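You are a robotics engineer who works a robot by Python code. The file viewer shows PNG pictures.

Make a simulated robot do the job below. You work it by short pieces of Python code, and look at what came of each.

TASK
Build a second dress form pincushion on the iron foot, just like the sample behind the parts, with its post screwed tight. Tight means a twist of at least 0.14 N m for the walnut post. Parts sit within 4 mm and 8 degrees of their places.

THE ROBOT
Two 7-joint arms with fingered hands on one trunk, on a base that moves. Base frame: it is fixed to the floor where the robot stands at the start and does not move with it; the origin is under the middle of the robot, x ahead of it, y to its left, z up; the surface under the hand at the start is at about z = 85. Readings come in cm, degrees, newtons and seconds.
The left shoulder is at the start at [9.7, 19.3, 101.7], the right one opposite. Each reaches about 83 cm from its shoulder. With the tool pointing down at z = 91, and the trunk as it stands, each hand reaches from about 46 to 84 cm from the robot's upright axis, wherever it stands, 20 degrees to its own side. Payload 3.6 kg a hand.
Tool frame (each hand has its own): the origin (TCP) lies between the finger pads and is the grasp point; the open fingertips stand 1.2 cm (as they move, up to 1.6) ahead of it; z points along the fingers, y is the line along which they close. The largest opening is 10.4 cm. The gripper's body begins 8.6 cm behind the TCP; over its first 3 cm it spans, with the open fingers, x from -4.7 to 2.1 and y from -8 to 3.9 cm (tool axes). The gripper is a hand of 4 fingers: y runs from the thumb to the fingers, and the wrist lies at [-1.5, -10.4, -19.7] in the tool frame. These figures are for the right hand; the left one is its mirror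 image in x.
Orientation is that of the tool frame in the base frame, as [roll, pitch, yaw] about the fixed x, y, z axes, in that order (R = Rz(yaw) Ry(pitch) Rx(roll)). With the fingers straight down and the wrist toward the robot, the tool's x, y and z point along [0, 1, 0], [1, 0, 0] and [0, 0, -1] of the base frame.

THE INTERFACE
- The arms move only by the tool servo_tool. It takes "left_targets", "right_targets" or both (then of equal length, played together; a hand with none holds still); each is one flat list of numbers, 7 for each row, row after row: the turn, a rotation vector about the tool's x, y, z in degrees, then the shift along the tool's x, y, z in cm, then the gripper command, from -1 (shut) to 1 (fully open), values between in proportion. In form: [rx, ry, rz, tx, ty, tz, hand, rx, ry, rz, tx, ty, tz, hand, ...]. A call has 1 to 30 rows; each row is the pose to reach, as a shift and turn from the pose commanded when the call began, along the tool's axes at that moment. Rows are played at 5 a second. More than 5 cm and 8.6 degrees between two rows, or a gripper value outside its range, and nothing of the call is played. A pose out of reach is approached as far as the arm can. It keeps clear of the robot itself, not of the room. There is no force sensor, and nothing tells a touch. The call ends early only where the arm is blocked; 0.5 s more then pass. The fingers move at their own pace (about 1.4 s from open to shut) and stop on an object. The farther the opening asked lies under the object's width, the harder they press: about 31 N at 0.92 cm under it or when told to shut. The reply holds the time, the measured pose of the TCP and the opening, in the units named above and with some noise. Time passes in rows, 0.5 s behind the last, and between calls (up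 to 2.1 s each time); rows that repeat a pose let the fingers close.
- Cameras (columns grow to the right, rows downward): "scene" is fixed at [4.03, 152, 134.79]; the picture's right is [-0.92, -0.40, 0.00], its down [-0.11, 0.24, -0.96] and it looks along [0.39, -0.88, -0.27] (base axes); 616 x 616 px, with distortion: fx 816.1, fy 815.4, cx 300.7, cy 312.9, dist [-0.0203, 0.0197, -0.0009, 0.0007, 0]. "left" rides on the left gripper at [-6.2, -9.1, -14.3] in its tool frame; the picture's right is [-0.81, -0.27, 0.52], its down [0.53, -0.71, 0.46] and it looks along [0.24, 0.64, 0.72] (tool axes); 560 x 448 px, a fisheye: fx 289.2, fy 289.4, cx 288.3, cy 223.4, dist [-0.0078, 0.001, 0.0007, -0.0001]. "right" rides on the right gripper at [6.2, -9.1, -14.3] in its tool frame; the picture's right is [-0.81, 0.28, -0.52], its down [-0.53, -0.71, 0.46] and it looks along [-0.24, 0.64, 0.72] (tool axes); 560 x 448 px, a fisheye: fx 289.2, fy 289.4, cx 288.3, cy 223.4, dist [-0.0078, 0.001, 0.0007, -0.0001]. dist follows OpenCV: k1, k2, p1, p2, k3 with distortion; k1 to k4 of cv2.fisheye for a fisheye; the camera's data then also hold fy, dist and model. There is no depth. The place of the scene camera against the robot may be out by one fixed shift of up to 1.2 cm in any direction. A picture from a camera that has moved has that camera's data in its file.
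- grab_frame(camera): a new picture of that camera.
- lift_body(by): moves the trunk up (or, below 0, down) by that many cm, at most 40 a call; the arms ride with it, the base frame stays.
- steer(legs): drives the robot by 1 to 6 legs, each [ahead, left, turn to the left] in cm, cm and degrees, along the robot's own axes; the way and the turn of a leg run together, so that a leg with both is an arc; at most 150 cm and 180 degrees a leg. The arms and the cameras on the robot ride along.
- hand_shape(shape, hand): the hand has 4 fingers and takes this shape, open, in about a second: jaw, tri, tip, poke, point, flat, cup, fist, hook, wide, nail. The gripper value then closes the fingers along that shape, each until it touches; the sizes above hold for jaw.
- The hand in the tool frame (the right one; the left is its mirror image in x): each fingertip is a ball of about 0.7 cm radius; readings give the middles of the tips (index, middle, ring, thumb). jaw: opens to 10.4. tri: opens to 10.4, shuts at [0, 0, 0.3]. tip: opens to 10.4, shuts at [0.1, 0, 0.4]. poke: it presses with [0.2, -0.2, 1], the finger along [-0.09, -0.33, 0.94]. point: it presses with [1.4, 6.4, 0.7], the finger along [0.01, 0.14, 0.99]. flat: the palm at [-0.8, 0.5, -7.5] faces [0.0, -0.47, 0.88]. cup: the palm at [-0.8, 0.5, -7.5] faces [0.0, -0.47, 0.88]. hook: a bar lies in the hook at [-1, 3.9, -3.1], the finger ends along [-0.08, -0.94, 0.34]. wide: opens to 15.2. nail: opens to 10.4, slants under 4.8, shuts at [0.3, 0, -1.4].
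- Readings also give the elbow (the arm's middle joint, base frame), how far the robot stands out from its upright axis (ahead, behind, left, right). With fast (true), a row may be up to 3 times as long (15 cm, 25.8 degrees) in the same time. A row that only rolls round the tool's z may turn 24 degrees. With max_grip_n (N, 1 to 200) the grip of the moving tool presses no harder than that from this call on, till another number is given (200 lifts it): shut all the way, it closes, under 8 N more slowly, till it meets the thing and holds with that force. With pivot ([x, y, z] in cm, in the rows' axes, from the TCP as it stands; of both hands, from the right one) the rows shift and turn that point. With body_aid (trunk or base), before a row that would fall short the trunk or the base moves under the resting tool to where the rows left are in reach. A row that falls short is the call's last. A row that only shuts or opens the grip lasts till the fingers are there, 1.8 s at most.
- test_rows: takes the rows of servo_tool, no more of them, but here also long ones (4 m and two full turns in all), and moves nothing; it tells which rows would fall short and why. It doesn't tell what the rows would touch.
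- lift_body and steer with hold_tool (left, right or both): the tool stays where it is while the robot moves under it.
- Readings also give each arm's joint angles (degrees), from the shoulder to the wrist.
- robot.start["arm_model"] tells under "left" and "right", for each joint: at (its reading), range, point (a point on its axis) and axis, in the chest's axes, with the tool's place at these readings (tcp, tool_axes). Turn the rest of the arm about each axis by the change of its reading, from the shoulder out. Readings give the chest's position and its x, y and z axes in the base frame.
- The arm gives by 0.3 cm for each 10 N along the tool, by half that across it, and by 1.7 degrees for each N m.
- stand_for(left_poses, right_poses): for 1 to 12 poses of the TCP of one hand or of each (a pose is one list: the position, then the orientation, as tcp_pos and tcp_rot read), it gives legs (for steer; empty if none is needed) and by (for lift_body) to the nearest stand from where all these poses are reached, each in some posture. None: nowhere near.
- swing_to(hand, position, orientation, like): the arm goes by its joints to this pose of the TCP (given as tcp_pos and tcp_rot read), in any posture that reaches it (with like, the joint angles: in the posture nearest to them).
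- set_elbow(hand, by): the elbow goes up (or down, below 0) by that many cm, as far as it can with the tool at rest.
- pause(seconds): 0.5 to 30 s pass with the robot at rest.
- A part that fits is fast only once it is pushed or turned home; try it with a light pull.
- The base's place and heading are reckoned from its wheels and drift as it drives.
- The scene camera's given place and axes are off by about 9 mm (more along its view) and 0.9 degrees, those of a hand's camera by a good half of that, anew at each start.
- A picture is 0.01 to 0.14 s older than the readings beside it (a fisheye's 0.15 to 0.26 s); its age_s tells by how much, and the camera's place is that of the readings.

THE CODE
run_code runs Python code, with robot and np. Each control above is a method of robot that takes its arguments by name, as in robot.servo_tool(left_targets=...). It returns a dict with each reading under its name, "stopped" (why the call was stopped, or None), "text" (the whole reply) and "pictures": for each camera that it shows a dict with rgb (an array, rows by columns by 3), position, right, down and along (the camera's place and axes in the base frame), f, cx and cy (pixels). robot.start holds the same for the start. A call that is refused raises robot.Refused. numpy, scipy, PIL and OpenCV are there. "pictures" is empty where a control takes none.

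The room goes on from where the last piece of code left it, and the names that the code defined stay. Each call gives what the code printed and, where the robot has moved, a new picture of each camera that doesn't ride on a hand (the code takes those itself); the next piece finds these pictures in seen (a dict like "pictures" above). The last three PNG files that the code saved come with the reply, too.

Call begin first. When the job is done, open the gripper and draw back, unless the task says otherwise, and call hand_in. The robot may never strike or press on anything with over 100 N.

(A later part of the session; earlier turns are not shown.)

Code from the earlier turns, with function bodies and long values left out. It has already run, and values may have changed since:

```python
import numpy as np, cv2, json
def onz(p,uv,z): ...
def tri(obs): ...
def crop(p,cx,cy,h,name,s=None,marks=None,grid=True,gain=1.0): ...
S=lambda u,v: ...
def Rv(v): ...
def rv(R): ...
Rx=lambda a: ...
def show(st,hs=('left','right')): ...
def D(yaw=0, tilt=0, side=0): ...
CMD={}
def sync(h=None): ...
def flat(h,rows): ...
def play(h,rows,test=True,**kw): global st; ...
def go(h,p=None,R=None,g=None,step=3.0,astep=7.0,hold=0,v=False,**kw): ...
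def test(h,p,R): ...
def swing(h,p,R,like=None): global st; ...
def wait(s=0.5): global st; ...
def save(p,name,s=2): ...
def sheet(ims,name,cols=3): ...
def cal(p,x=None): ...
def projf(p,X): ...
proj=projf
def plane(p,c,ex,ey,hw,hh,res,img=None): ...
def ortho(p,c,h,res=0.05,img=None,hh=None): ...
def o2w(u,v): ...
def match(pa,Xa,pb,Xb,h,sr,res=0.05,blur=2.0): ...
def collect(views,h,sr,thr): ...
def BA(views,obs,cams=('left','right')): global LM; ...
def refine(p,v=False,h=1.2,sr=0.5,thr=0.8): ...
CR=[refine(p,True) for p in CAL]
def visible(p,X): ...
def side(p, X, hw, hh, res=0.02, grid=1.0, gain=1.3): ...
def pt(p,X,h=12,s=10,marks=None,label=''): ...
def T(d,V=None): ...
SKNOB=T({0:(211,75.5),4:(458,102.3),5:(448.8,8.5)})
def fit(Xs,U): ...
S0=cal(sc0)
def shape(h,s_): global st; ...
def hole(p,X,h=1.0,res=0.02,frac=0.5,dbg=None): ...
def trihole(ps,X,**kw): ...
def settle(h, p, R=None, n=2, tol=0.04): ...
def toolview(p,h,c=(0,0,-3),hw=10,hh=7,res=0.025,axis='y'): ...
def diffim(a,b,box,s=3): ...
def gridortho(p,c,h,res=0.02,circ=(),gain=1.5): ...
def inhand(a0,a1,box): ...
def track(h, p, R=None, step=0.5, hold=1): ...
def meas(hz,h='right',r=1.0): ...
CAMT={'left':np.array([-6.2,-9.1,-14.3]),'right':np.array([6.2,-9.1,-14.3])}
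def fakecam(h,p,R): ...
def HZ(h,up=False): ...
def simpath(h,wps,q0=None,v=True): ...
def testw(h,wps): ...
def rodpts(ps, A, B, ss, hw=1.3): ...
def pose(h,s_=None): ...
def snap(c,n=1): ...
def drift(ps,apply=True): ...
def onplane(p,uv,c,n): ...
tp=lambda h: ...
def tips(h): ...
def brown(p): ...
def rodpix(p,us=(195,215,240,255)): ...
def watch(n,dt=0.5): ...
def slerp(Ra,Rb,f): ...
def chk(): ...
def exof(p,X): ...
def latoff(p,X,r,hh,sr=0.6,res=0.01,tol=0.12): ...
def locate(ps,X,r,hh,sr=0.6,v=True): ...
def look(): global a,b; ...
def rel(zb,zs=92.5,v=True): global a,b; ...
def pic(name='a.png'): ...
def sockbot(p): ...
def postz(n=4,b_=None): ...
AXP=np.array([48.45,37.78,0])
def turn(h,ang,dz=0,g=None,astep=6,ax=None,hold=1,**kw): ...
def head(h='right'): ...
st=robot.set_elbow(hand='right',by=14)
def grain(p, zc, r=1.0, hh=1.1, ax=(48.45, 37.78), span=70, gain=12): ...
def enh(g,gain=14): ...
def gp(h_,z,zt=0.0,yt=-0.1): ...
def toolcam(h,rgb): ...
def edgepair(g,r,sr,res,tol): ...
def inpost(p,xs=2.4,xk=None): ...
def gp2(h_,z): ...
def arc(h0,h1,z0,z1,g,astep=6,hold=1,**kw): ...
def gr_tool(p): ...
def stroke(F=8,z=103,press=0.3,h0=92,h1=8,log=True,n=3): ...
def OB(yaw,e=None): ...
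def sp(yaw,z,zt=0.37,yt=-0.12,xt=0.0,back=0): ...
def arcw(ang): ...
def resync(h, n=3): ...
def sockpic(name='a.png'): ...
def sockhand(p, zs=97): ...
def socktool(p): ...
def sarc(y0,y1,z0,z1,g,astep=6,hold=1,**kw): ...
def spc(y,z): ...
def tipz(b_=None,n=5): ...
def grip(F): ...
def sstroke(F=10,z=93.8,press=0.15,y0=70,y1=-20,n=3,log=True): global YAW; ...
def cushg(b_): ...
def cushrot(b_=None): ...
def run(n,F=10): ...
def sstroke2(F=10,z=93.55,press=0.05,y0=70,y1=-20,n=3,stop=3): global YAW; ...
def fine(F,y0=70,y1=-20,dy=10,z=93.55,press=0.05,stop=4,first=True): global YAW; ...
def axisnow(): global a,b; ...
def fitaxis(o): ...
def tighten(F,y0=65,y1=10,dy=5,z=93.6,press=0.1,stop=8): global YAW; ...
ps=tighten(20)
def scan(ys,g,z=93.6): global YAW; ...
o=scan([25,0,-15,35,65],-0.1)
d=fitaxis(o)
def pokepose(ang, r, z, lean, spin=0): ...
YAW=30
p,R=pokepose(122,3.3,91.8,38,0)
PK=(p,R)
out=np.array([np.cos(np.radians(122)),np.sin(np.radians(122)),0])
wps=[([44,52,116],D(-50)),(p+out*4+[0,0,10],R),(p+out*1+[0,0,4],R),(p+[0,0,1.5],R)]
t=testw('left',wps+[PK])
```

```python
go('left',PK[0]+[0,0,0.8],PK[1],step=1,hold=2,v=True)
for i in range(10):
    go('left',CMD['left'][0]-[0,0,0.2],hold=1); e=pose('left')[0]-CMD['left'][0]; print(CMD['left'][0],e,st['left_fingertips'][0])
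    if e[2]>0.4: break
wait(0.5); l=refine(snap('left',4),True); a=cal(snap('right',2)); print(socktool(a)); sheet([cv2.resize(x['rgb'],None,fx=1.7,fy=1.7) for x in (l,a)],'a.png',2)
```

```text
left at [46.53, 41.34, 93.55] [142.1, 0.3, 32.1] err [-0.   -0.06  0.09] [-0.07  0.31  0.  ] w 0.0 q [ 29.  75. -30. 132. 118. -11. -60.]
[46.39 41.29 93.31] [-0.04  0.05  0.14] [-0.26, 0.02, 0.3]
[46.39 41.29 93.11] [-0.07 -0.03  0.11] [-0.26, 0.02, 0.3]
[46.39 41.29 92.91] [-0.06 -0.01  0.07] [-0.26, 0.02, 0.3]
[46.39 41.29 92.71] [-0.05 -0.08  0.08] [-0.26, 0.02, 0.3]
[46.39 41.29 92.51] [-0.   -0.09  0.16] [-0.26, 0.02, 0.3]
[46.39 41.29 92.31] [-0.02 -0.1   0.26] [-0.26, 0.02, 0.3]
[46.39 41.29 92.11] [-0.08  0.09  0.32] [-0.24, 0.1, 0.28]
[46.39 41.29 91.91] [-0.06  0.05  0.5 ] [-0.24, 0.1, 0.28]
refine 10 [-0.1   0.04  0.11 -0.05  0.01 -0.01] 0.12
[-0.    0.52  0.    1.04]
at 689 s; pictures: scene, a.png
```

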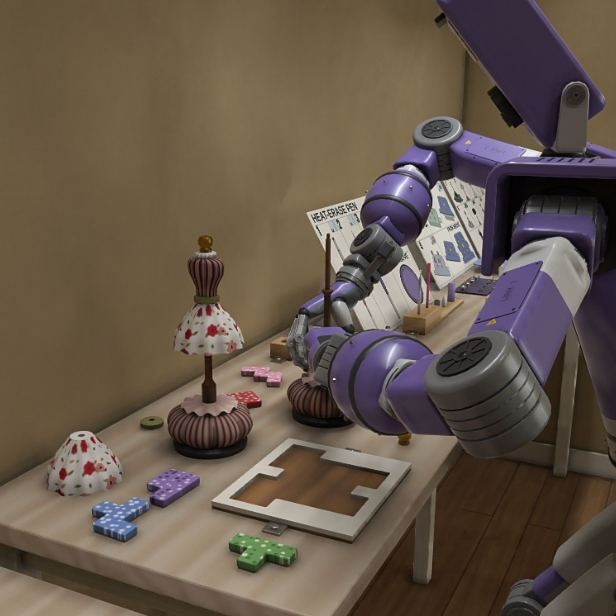

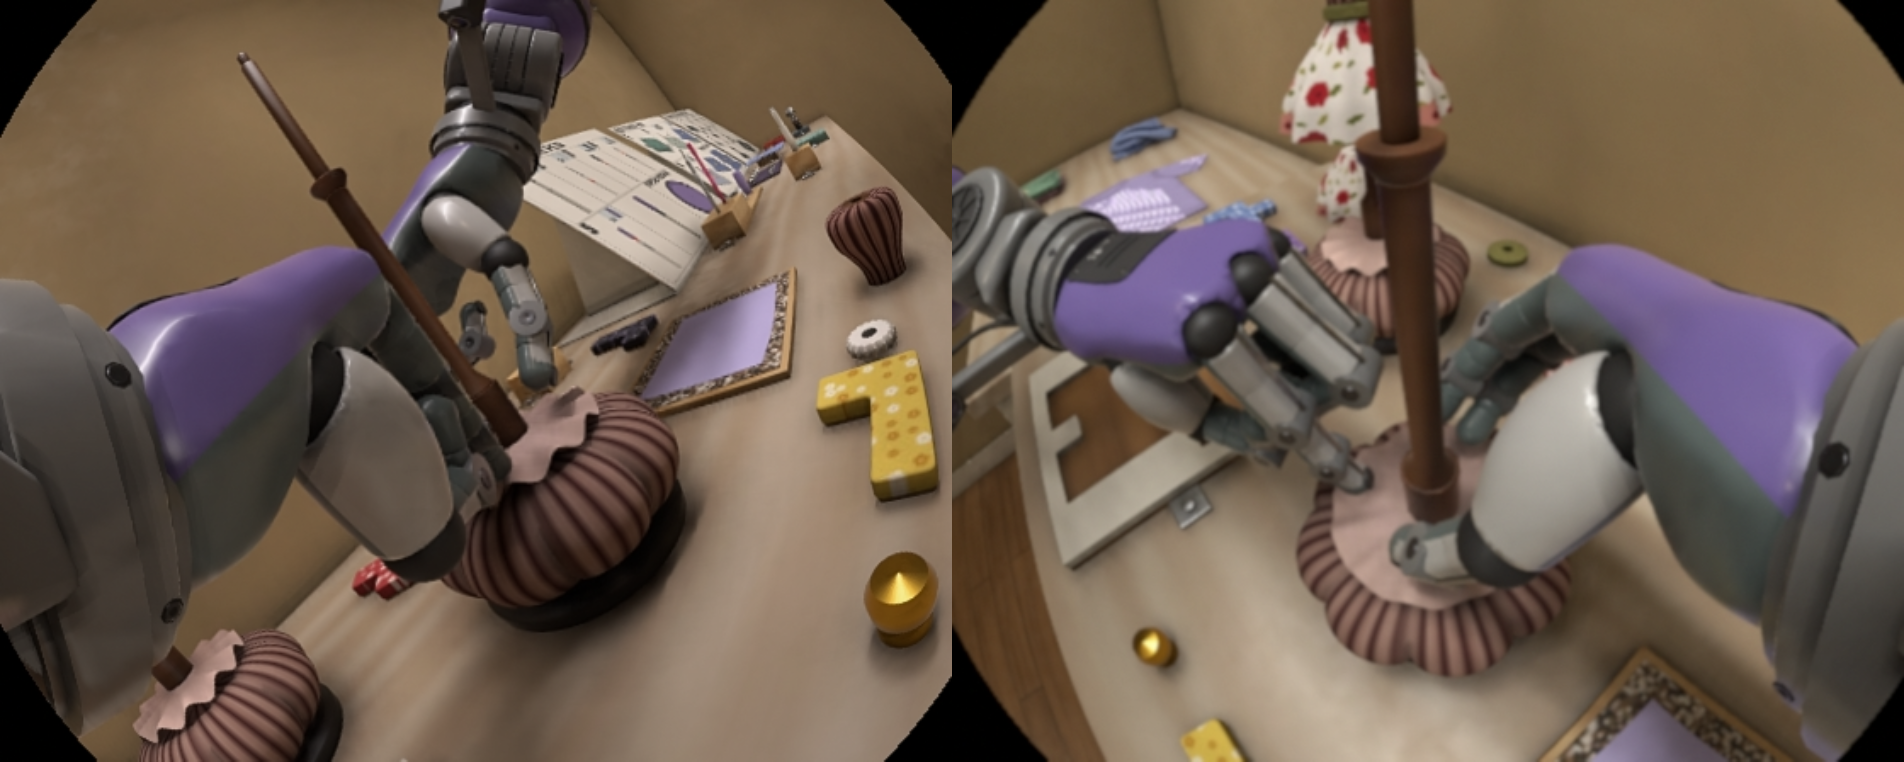

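```python
ys=list(np.arange(39,8,-3.0))
sarc(YAW,42,93.6,93.6,-0.2,hold=2); YAW=42
FREE=scan(ys,-0.2); print(FREE[:,1],FREE[:,1].mean(),FREE[:,2]); print('left',pose('left')[0]-CMD['left'][0])
def tighten2(F,ys,z=93.6,y0=42):
    global YAW
    sarc(YAW,y0,z,z,-0.2,astep=8,hold=2); YAW=y0; grip(F); wait(0.5)
    L=[cal(snap('left',6))]; out=[]; print('start',socktool(snap('right',2))[:2],tips('right'),rv(pose('right')[1]@CMD['right'][1].T))
    for y in ys:
        sarc(YAW,y,z,z,-1,astep=1.5,hold=2); YAW=y; p=snap('right',2); er=rv(pose('right')[1]@CMD['right'][1].T); out.append(er[2]); L.append(cal(snap('left',6))); s_=socktool(p)[0]
        print(y,'err',er,pose('right')[0]-CMD['right'][0],s_.round(2),tips('right'),'left',(pose('left')[0]-CMD['left'][0]),inhand(L[0],L[-1],(335,270,375,320)))
        if abs(s_)>0.4: break
    print('mean',np.mean(out[2:])); return L
L=tighten2(24,ys)
go('right',g=-0.2,hold=3)
sheet([crop(p,290,215,45,None,s=6,gain=1.8) for p in [L[0],L[len(L)//2],L[-1]]],'a.png',3)
```

```text
[-0.2   0.   -0.1  -0.1  -0.35 -0.05 -0.35  0.09 -0.27 -0.32 -0.08] -0.15728878340371652 [ 0.03  0.08  0.13  0.02  0.08  0.05  0.11  0.1   0.07  0.01 -0.04]
left [ 0.11 -0.01  0.42]
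start [0.03 0.51] [[1.05, 1.18, 0.4], [-1.03, 1.17, 0.37], [-0.17, -1.52, 0.29]] [-0.24  0.12 -0.42]
39.0 err [-0.21 -0.06 -0.34] [-0.09 -0.21 -0.01] -0.06 [[1.05, 1.18, 0.4], [-1.26, 1.03, 0.27], [-0.12, -1.52, 0.26]] left [ 0.13 -0.07  0.4 ] [-0.28  0.27  1.  ]
36.0 err [-0.18  0.07 -0.18] [-0.13 -0.2   0.03] -0.05 [[0.96, 1.32, 0.45], [-1.26, 1.03, 0.27], [-0.15, -1.44, 0.3]] left [ 0.14 -0.07  0.4 ] [0.01 0.01 1.  ]
33.0 err [-0.38 -0.15  0.26] [-0.17 -0.14  0.01] 0.02 [[0.81, 1.28, 0.43], [-1.2, 1.02, 0.45], [-0.23, -1.36, 0.23]] left [ 0.14 -0.07  0.4 ] [-0.08  0.1   1.  ]
30.0 err [-0.21 -0.03 -0.14] [-0.19 -0.1   0.03] 0.03 [[0.81, 1.28, 0.43], [-1.2, 1.02, 0.45], [-0.26, -1.44, 0.33]] left [ 0.13 -0.07  0.39] [-0.23  0.24  1.  ]
27.0 err [-0.61 -0.12 -0.58] [ 0.2  -0.39 -0.07] -0.35 [[0.81, 1.28, 0.43], [-0.86, 1.0, 0.29], [0.04, -1.4, 0.28]] left [-0.   -0.16  0.44] [0.64 1.33 0.99]
24.0 err [-0.24 -0.2  -0.55] [ 0.36 -0.4   0.07] 0.07 [[0.94, 1.2, 0.53], [-1.01, 0.15, 0.05], [-0.24, -0.48, 0.08]] left [ 0.1  -0.04  0.5 ] [5.93 2.04 0.95]
21.0 err [-0.32 -0.3  -0.61] [ 0.23 -0.1   0.12] -0.68 [[0.9, 0.75, 0.4], [-1.05, -0.63, -0.25], [0.04, 1.32, -0.56]] left [-0.1   0.02  0.32] [ 1.75 -0.75  0.99]
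mean -0.3249223125143411
at 718 s; pictures: scene, a.png
```

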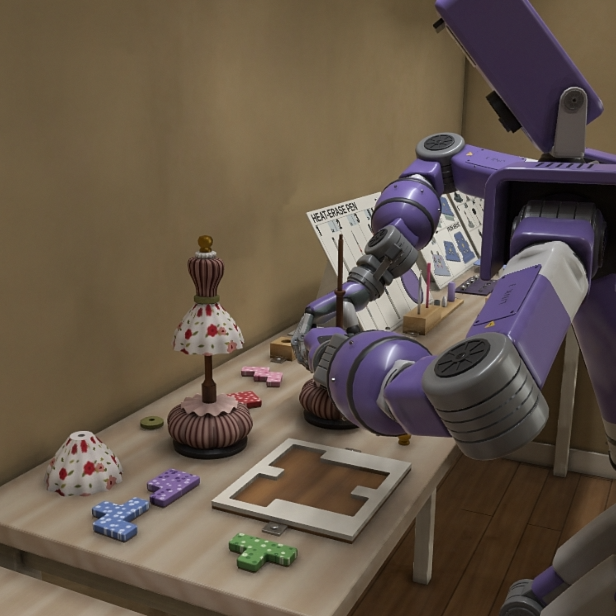

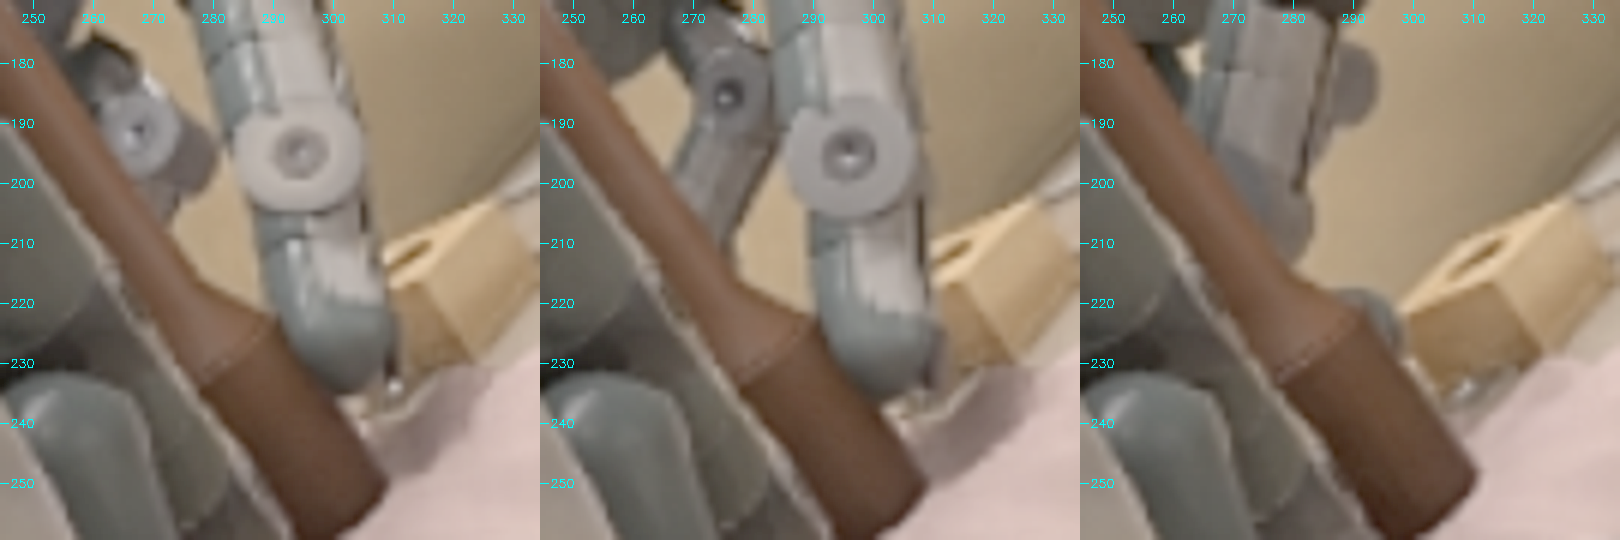

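```python
wait(0.5); show(st); print(st['text'][-420:]); print(CMD['left'][0],pose('left')[0],CMD['right'][0],pose('right')[0])
l=snap('left',3); a=snap('right',3); drift([l,a],apply=False)
sheet([cv2.resize(x['rgb'],None,fx=1.7,fy=1.7) for x in (l,a)],'a.png',2)
```

```text
t 719.2 stopped None base [6.62, 29.58, -0.1] chest [12.08, 29.73, 118.53] [0.8867, 0.0044, -0.4623]
  left [46.64, 41.34, 92.11] [141.8, 0.1, 32.1] w 0.0 q [27.3, 73.4, -28.1, 131.0, 118.4, -11.8, -61.8] elb [16.1, 78.39, 107.26]
  right [48.31, 37.54, 93.82] [-179.9, -34.6, 111.2] w 4.05 q [130.2, 31.6, -121.3, 125.8, 31.1, -32.1, 121.9] elb [41.76, -3.37, 122.14]
[-0.94, 2.77, 0.45], [-2.49, -0.7, -5.45], [-0.15, -2.77, 0.27]]
right_joint angles: [130.2, 31.6, -121.3, 125.8, 31.1, -32.1, 121.9]
right_elbow: [41.76, -3.37, 122.14]
trunk travel left (down, up): [-40.8, 12.8]
robot x, y, heading: [6.62, 29.58, -0.1]
stands out: [48.5, 26.0, 56.2, 40.8]
chest position: [12.08, 29.73, 118.53]
chest axes: [[0.8867, 0.0044, -0.4623], [-0.0047, 1.0, 0.0005], [0.4623, 0.0017, 0.8867]]
[46.39 41.29 91.91] [46.5  41.24 92.16] [48.46 37.75 93.9 ] [48.16 37.43 93.87]
drift 7 [0.11 0.19 0.09 0.07] 0.33278839550740713
at 719 s; pictures: scene, a.png
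```

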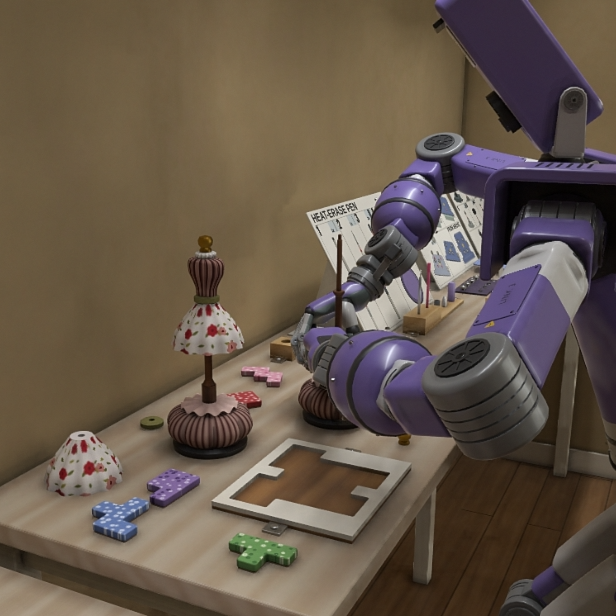

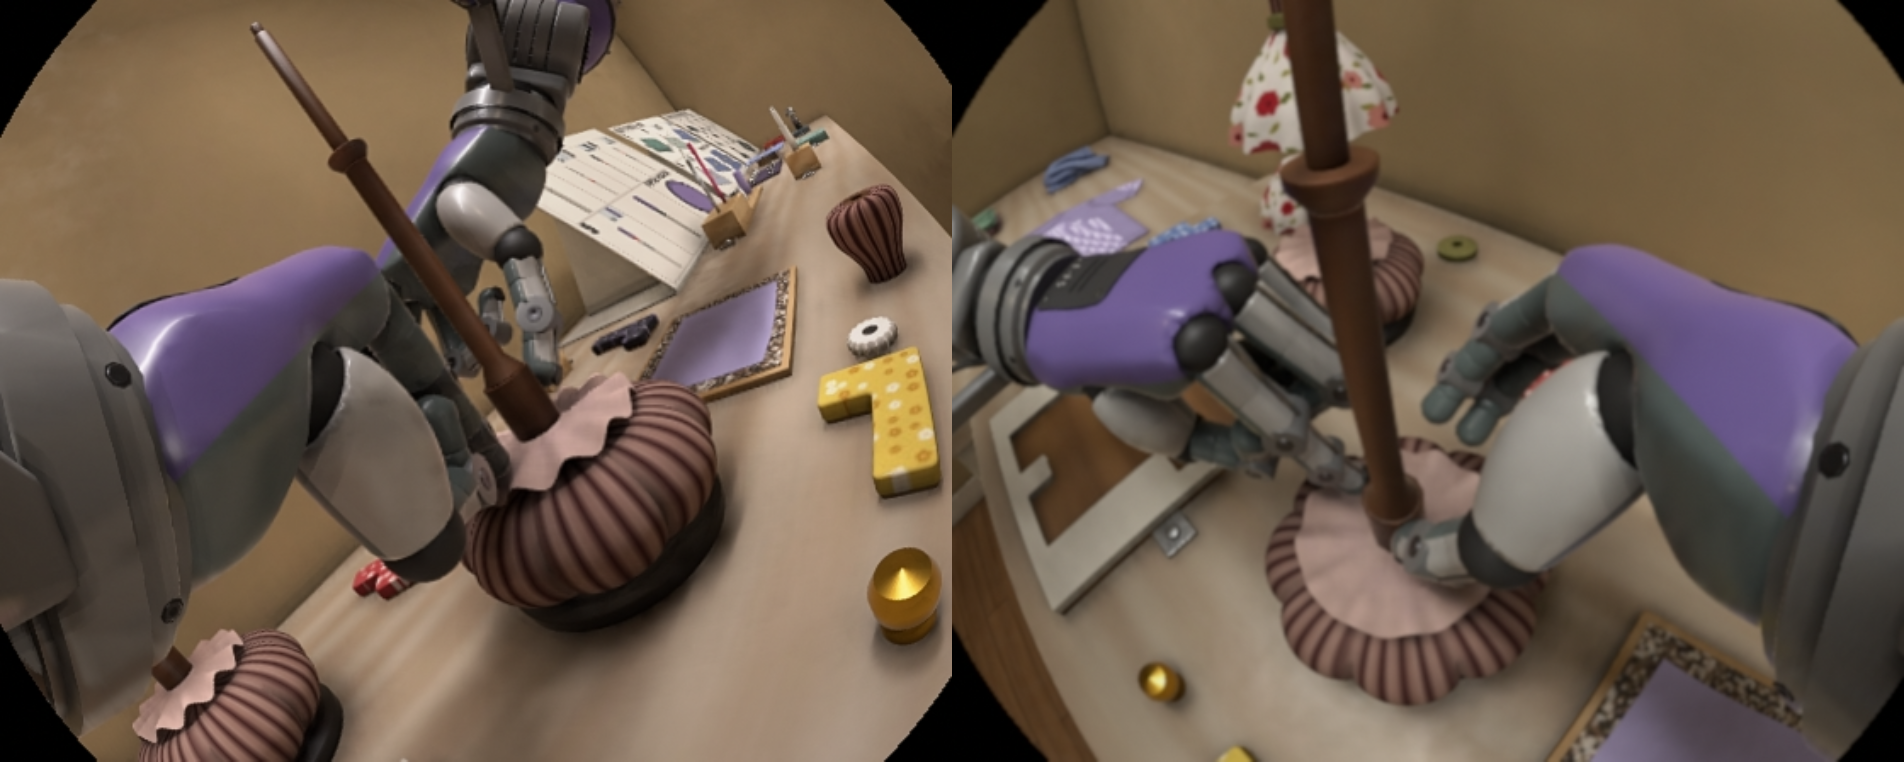

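```python
go('left',CMD['left'][0]+out*2.0+[0,0,3.5],step=1.2,hold=1); go('left',PK[0]+out*6+[0,0,9],step=2,hold=2,v=True)
go('right',CMD['right'][0]+CMD['right'][1]@[0,-0.5,-5],step=1,hold=2,v=True); wait(0.5)
l=refine(snap('left',3),True); a=refine(snap('right',3),True); b=cal(snap('scene',4))
X=np.array([46.4,38.5,99.])
for it in range(2): X=locate([l,a],X,0.52,1.0,sr=1.0)
X2=locate([l,a],[X[0],X[1],93.3],1.03,0.5,sr=0.4)
sheet([side(p,[X[0],X[1],101],5,16,0.04) for p in (l,a,b)],'a.png',3)
```

```text
left at [43.35, 46.41, 101.59] [142.0, 0.4, 31.9] err [ 0.   -0.07 -0.07] [-0.21  0.34 -0.2 ] w 0.0 q [-22.  72.  40. 139. 126. -28. -55.]
right at [48.9, 35.06, 97.79] [179.9, -34.6, 111.0] err [-0.27  0.06 -0.16] [-0.34 -0.22 -0.15] w 4.09 q [ 140.   36. -124.  128.   40.  -27.  117.]
refine 11 [-0.08  0.14 -0.01 -0.05 -0.11  0.01] 0.11
refine 6 [-0.11 -0.13  0.13  0.09 -0.04  0.02] 0.08
  loc [46.57 38.19 99.  ] [(np.float64(-0.01), np.float64(0.51)), (np.float64(-0.01), np.float64(0.49))]
  loc [46.57 38.19 99.  ] [(np.float64(0.0), np.float64(0.51)), (np.float64(0.0), np.float64(0.49))]
  loc [46.59 38.2  93.3 ] [(np.float64(0.0), np.float64(0.99)), (np.float64(0.0), np.float64(0.99))]
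at 725 s; pictures: scene, a.png
```

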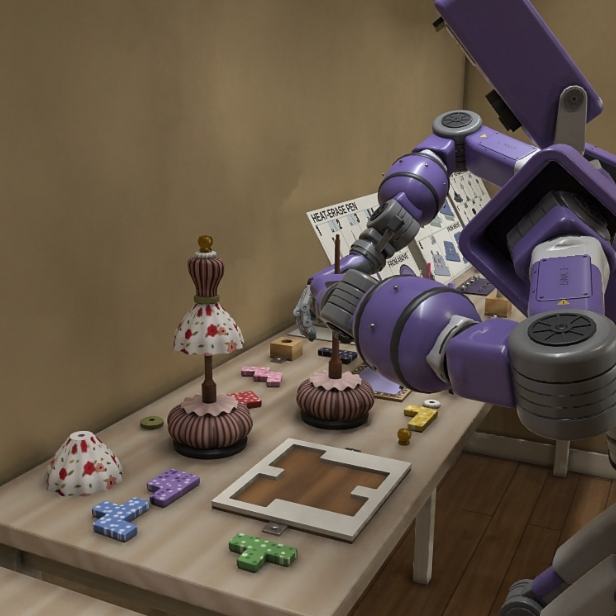

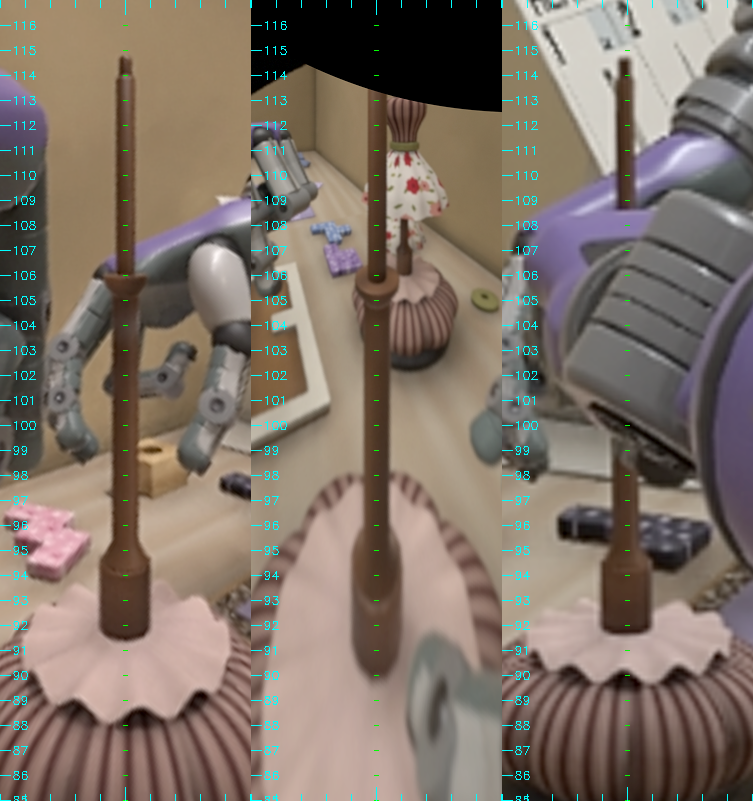

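```python
AXP[:2]=[46.58,38.2]
p,R=spc(25,94.0); go('right',p+R@[0,0,-4],R,step=1.5); go('right',p,R,step=1,hold=2); YAW=25
print(socktool(snap('right',2)))
base=[]
for k in range(2):
    go('right',p+[0,0,0.1],hold=1)
    for i in range(6):
        go('right',p-[0,0,0.1*i],hold=1); base.append(pose('right')[0]-CMD['right'][0])
base=np.array(base); print('base',base.mean(0),base.std(0))
go('right',p+[0,0,0.1],hold=1); go('right',p,hold=2); grip(12); wait(0.5)
Ls=[cal(snap('left',3))]; As=[snap('right',3)]; print(tips('right'))
for i in range(1,12):
    go('right',p-[0,0,0.1*i],hold=1); e=pose('right')[0]-CMD['right'][0]-base.mean(0); Ls.append(cal(snap('left',3))); As.append(snap('right',3))
    print(i,e,'z',pose('right')[0][2].round(2),tips('right'),'thumb',inhand(As[0],As[-1],(262,292,295,318))[:2],'post',inhand(As[0],As[-1],(258,262,285,288))[:2])
    if pose('right')[0][2]<93.35 or e[2]>0.75: break
go('right',pose('right')[0]-base.mean(0),hold=1); go('right',g=-0.2,hold=3); go('right',*spc(25,93.7),hold=1)
sheet([side(q,[AXP[0],AXP[1],94],3,2.5,0.01) for q in (Ls[0],Ls[len(Ls)//2],Ls[-1])],'a.png',3)
```

```text
[0.17 0.51 0.16 1.01]
base [-0.09 -0.08 -0.08] [0.06 0.07 0.07]
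[[0.89, 1.09, 0.51], [-0.9, 1.06, 0.41], [-0.14, -1.66, 0.27]]
1 [ 0.11 -0.03  0.13] z 94.25 [[0.89, 1.09, 0.51], [-0.9, 1.06, 0.41], [-0.14, -1.66, 0.27]] thumb [-0.01 -0.01] post [-0.02 -0.12]
2 [ 0.12 -0.06  0.19] z 94.21 [[1.04, 1.06, 0.47], [-0.9, 1.06, 0.41], [-0.03, -1.74, 0.33]] thumb [-0.39 -0.2 ] post [-0.69 -0.33]
3 [ 0.13 -0.07  0.28] z 94.2 [[1.04, 1.06, 0.47], [-0.9, 1.06, 0.41], [-0.03, -1.74, 0.33]] thumb [-0.43 -0.26] post [-0.72 -0.41]
4 [ 0.22 -0.06  0.36] z 94.18 [[1.04, 1.06, 0.47], [-0.78, 1.02, 0.42], [-0.03, -1.74, 0.33]] thumb [-1.28 -0.54] post [-1.3  -1.01]
5 [ 0.22 -0.06  0.43] z 94.15 [[1.04, 1.06, 0.47], [-0.78, 1.02, 0.42], [-0.03, -1.74, 0.33]] thumb [-1.31 -0.54] post [-1.33 -1.1 ]
6 [ 0.16 -0.15  0.34] z 93.96 [[1.04, 1.06, 0.47], [-0.78, 1.02, 0.42], [0.04, -1.7, 0.28]] thumb [-1.66 -0.83] post [-1.45 -1.67]
7 [ 0.16 -0.13  0.4 ] z 93.92 [[1.04, 1.06, 0.47], [-0.78, 1.02, 0.42], [0.04, -1.7, 0.28]] thumb [-1.59 -0.79] post [-1.33 -1.86]
8 [ 0.14 -0.17  0.44] z 93.86 [[0.8, 1.07, 0.41], [-0.81, 1.1, 0.44], [0.03, -1.61, 0.27]] thumb [-1.48 -0.98] post [-1.05 -2.73]
9 [ 0.13 -0.17  0.52] z 93.84 [[0.8, 1.07, 0.41], [-0.81, 1.1, 0.44], [0.03, -1.61, 0.27]] thumb [-1.24 -0.75] post [-0.57 -2.83]
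10 [ 0.19 -0.09  0.55] z 93.77 [[0.8, 1.07, 0.41], [-0.81, 1.1, 0.44], [0.09, -1.85, 0.33]] thumb [-1.37 -0.31] post [-0.56 -3.39]
11 [0.28 0.05 0.48] z 93.6 [[0.85, 1.17, 0.5], [-0.79, 1.01, 0.48], [-0.03, -1.79, 0.31]] thumb [-1.33 -0.2 ] post [-1.09 -4.81]
at 749 s; pictures: scene, a.png
```

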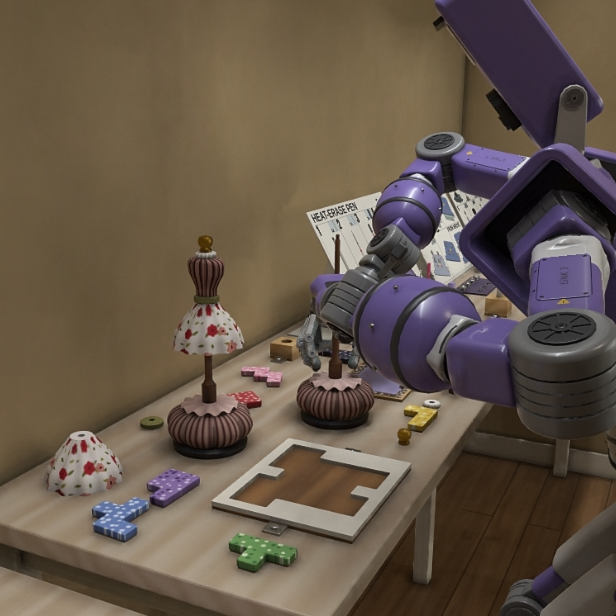

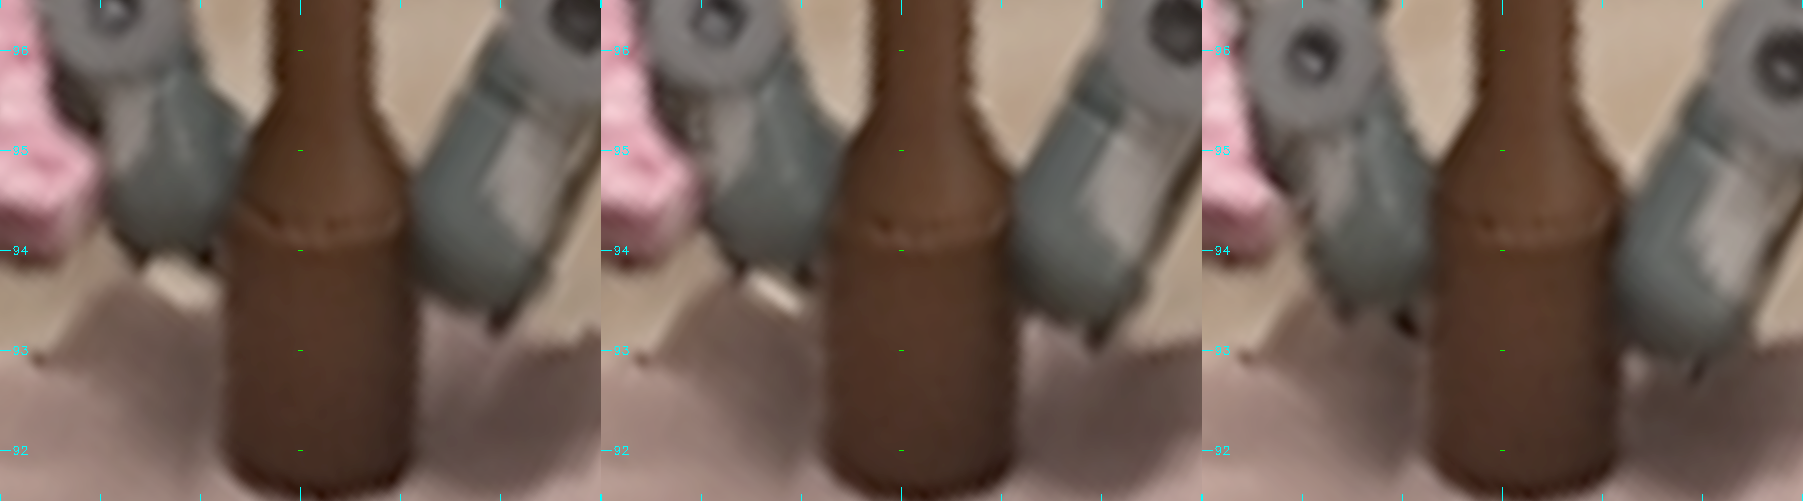

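```python
o=scan([0,25,55],-0.2); d=fitaxis(o); print(o[:,2],d); AXP[:2]+=d
sarc(YAW,50,93.6,93.6,-0.2,hold=2); YAW=50
def lg():
    l=cal(snap('left',10)); X=np.r_[AXP[:2],97.5]; u_,r_,ex=latoff(l,np.r_[AXP[:2],92.9],1.0,0.4,0.7,tol=0.06); ax=(X+ex*u_)[:2]
    return grain(l,93.0,r=1.0,hh=0.9,ax=ax,span=55),grain(l,88.6,r=6.1,hh=0.7,ax=ax,span=45).mean(2)
def shift(g0,g1,m=40):
    M=cv2.matchTemplate(g1.astype(np.float32),g0[5:-5,m:-m].astype(np.float32),cv2.TM_CCOEFF_NORMED); j,i=np.unravel_index(M.argmax(),M.shape); return (i-m)*0.5,round(float(M.max()),2)
G0=lg(); grip(14); wait(0.5); As=[snap('right',3)]; print(socktool(As[0])[0],tips('right')); Gs=[G0]
for y in (45,40,35,30,25,20):
    sarc(YAW,y,93.6,93.6,-1,astep=2.5,hold=1); YAW=y; As.append(snap('right',3)); s_=socktool(As[-1])[0]; t=inhand(As[0],As[-1],(262,292,295,318)); ab=np.linalg.solve([[0.81,0.28],[0.53,-0.71]],t[:2])*0.06; Gs.append(lg())
    print(y,'yawerr',rv(pose('right')[1]@CMD['right'][1].T)[2].round(2),pose('right')[0]-CMD['right'][0],'off',s_.round(2),'thumb -x,y',ab,'cushion',shift(G0[1],Gs[-1][1]),tips('right'))
    if abs(s_)>0.27: break
go('right',g=-0.2,hold=3); wait(0.5); Gs.append(lg()); print(shift(G0[1],Gs[-1][1]))
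def enh2(g): g=g-g.mean(0,keepdims=True); return np.clip(128+30*cv2.GaussianBlur(g,(0,0),2),0,255).astype(np.uint8)
sheet([cv2.resize(enh2(g[0]),None,fx=2,fy=2) for g in Gs],'a.png',4)
```

```text
[-0.11 -0.12 -0.01] [0.   0.14]
0.005000000000000671 [[0.94, 1.25, 0.42], [-0.9, 1.16, 0.32], [0.07, -1.64, 0.29]]
45 yawerr -0.08 [-0.19 -0.38 -0.03] off 0.03 thumb -x,y [ 0.07 -0.  ] cushion (np.float64(0.0), 1.0) [[0.94, 1.25, 0.42], [-0.87, 1.22, 0.26], [-0.09, -1.58, 0.2]]
40 yawerr 0.03 [-0.2  -0.37 -0.01] off 0.08 thumb -x,y [0.16 0.02] cushion (np.float64(0.0), 0.99) [[0.94, 1.25, 0.42], [-0.87, 1.22, 0.26], [-0.21, -1.68, 0.36]]
35 yawerr -0.12 [-0.13 -0.26 -0.07] off 0.04 thumb -x,y [0.14 0.03] cushion (np.float64(0.0), 0.99) [[0.94, 1.25, 0.42], [-0.87, 1.22, 0.26], [-0.21, -1.68, 0.36]]
30 yawerr -0.18 [-0.2  -0.27 -0.04] off 0.08 thumb -x,y [0.13 0.09] cushion (np.float64(0.0), 0.99) [[1.0, 1.3, 0.35], [-0.8, 1.15, 0.39], [-0.23, -1.45, 0.22]]
25 yawerr 0.02 [-0.05 -0.28  0.02] off -0.0 thumb -x,y [0.04 0.  ] cushion (np.float64(-0.5), 0.99) [[0.79, 1.28, 0.39], [-0.89, 1.08, 0.45], [-0.11, -1.65, 0.27]]
20 yawerr -0.22 [-0.13 -0.23 -0.04] off -0.03 thumb -x,y [0.02 0.02] cushion (np.float64(-1.5), 0.98) [[0.79, 1.28, 0.39], [-0.9, 1.19, 0.4], [-0.11, -1.65, 0.27]]
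(np.float64(-2.5), 0.97)
at 766 s; pictures: scene, a.png
```

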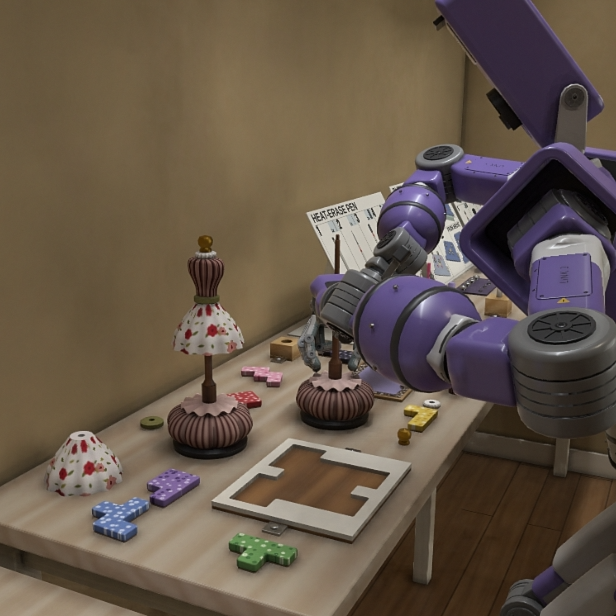

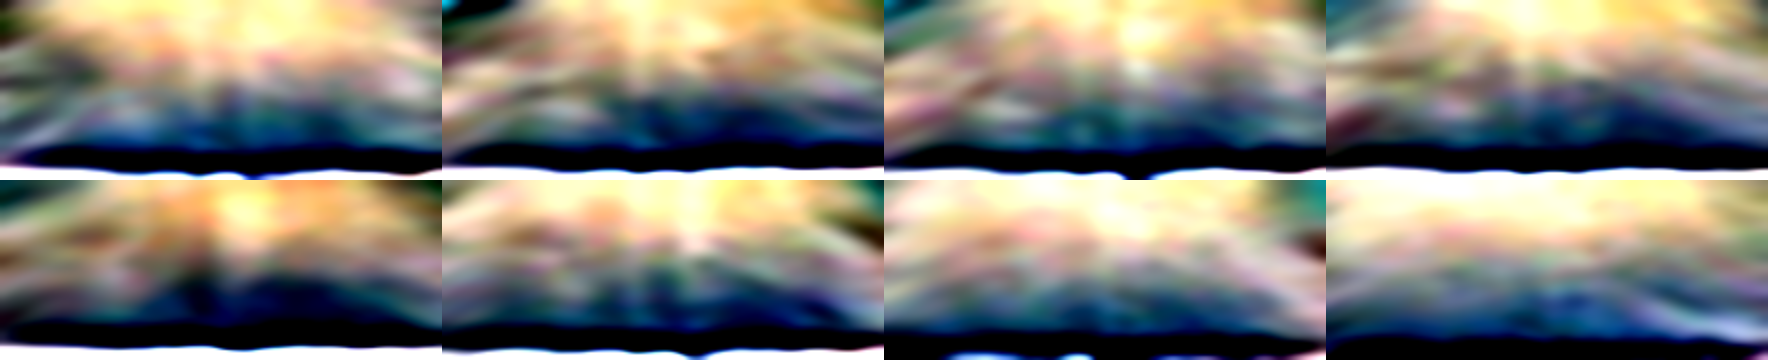

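```python
go('right',CMD['right'][0]+CMD['right'][1]@[0,0,-12],step=2); go('right',[54,20,110],D(40),v=True)
resync('right'); resync('left')
wps=[([43,55,110],D(-45,10)),([50,74,112],D(-20)),([58,78,106],D(0))]
simpath('left',wps); t=testw('left',wps); print(t)
V=[]
if t.startswith('every'):
    go('left',*wps[0],step=2,astep=6,v=True); go('left',*wps[1],v=True); shape('left','wide'); wait(0.5); V.append(refine(snap('left',2),True))
    go('left',*wps[2],v=True); wait(0.5); V.append(refine(snap('left',2),True))
    sheet([cv2.resize(x['rgb'],None,fx=1.7,fy=1.7) for x in V],'a.png',2)
print(st['chest position'])
```

```text
right at [54.02, 19.69, 109.98] [-179.9, 0.0, 130.0] err [-0.16 -0.43  0.03] [-0.06  0.08 -0.1 ] w 4.18 q [ 154.   52. -110.  120.   96.  -54.   29.]
[ 43.  55. 110.] [-30.  81.  83. 135. 110. -64.  -6.] err 0.01 elb [ 12.  80. 116.] wr [ 34.  66. 128.]
[ 50.  74. 112.] [-31.  88.  85. 101. 101. -80. -10.] err 0.0 elb [ 15.  80. 119.] wr [ 41.  79. 132.]
[ 58.  78. 106.] [-38.  96.  77.  91.  88. -65.   7.] err 0.0 elb [ 19.  80. 120.] wr [ 48.  79. 126.]
5
every row is in reach
left fingertips at the last pose, as now bent (base frame): [[58.1, 78.0, 105.7], [57.7, 79.1, 110.7], [57.4, 80.7, 111.5], [57.8, 77.6, 110.1]]
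left at [43.24, 55.17, 110.03] [169.8, -0.1, 45.2] err [0.12 0.07 0.08] [-0.07 -0.21  0.1 ] w 0.0 q [-23.  80.  77. 135. 109. -66.  -6.]
left at [50.0, 74.19, 112.22] [180.0, 0.1, 70.2] err [-0.09  0.08  0.27] [-0.09  0.03  0.1 ] w 0.0 q [-20.  88.  75. 100. 100. -81. -10.]
14.52 [[-0.57, 7.92, -1.08], [1.14, 7.71, -1.0], [2.85, 7.51, -1.26], [-0.1, -7.99, -1.1]]
refine 6 [-0.19  0.08 -0.06  0.06  0.03  0.04] 0.24
left at [58.13, 78.27, 106.04] [-179.9, 0.2, 90.2] err [0.05 0.15 0.09] [-0.2  0.1  0.1] w 15.2 q [-28.  96.  65.  90.  90. -64.   7.]
refine 3 [-0.07  0.02  0.25  0.12 -0.14  0.11] 0.22
[11.9, 29.76, 118.78]
at 776 s; pictures: scene, a.png
```

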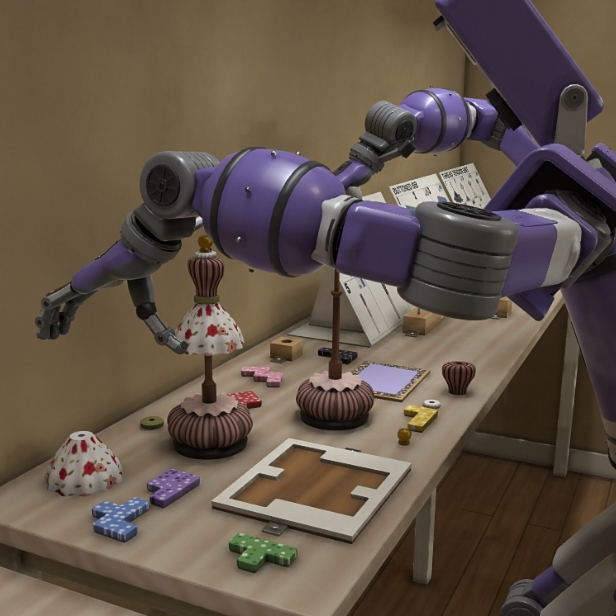

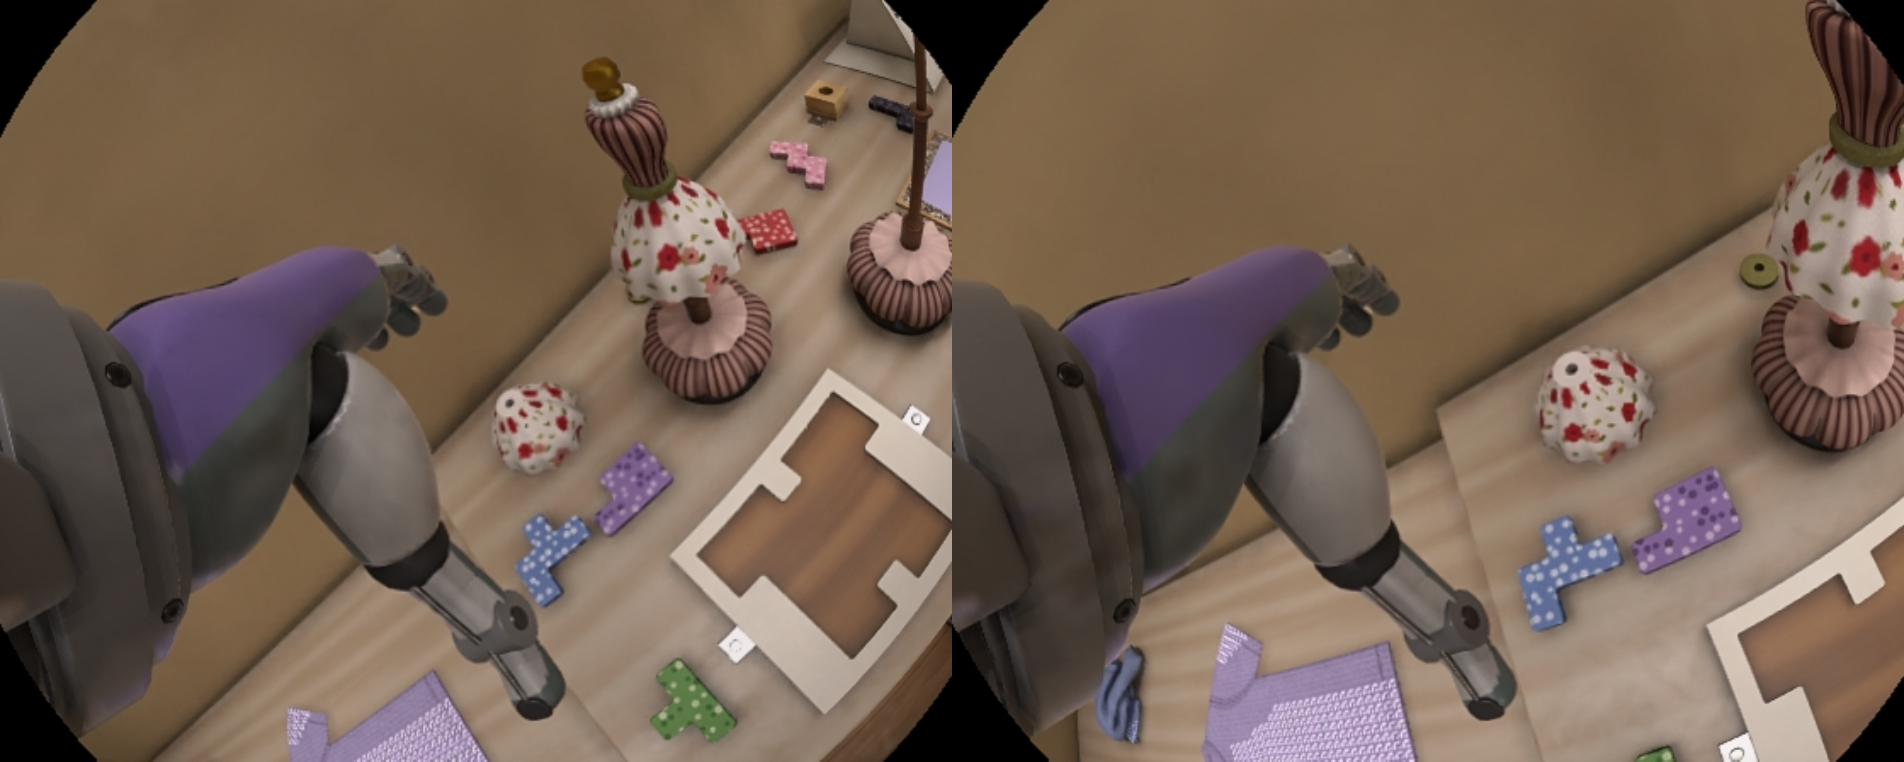

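```python
X,e=tri([(V[0],np.array([509,404])/1.7),(V[1],np.array([1571-952,369])/1.7),(S0,np.array(S(243,1306)))]); print(X,e)
SK,dbg=trihole([V[0],V[1],S0],X,h=1.2)
BELT,dbg2=trihole([V[1],CR[1],CR[3],S0],[71.0,53.3,86.3],h=1.2)
print('wall/table edge',[onz(V[1],np.array(u_)/1.7,85.4) for u_ in [(1440-952,408),(1750-952,225)]])
prof=np.array([(0,5.05),(1,5.05),(2.2,4.6),(3.2,4.2),(4.2,3.65),(5.2,2.95),(6.2,2.1),(6.9,1.7),(7.1,1.6)])
def unwrap(p,c,ztop):
    th=np.radians(np.arange(0,360,0.5)); hs=np.arange(7,0,-0.04); r=np.interp(hs,prof[:,0],prof[:,1])-0.1
    X=np.stack([c[0]+r[:,None]*np.cos(th),c[1]+r[:,None]*np.sin(th),ztop-7.1+hs[:,None]+0*th],2)
    uv=proj(p,X.reshape(-1,3)).reshape(X.shape[:2]+(2,)).astype(np.float32); g=cv2.remap(p['rgb'],uv[...,0],uv[...,1],cv2.INTER_CUBIC)
    n=np.stack([np.cos(th)+0*r[:,None],np.sin(th)+0*r[:,None],0.5+0*X[...,0]],2); vis=((p['position']-X)*n).sum(2)/np.linalg.norm(p['position']-X,axis=2)>0.25
    g[~vis]=0
    for t_ in range(0,360,30): cv2.putText(g,str(t_),(t_*2,12),0,0.4,(0,255,255),1); cv2.line(g,(t_*2,0),(t_*2,20),(0,255,255),1)
    return g
sheet([cv2.resize(x,None,fx=2,fy=1.5) for x in [unwrap(S0,SK,SK[2]),unwrap(S0,SKNOB,106.9),unwrap(V[1],SK,SK[2]),unwrap(V[0],SKNOB,106.9)]],'a.png',1)
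sheet([side(S0,[SK[0],SK[1],89],6.5,5,0.015),gridortho(V[1],[SK[0],SK[1],86],9,0.03,[5.05],1.2),side(S0,[BELT[0],BELT[1],86],3,2,0.01),side(CR[3],[BELT[0],BELT[1],86],3,2,0.01)],'b.png',2)
```

```text
[69.24 72.43 91.46] [array([ 0.3, -0.3]), array([-0.4,  0.4]), array([-0.1, -0.1])]
[69.3  72.37 91.46] 0.4 [np.float64(0.83), np.float64(0.83), np.float64(0.85)]
[71.01 53.45 86.25] 0.2 [np.float64(0.85), np.float64(0.84), np.float64(0.79), np.float64(0.81)]
wall/table edge [array([77.76, 85.06, 85.4 ]), array([75.82, 50.17, 85.4 ])]
at 776 s; pictures: a.png, b.png
```

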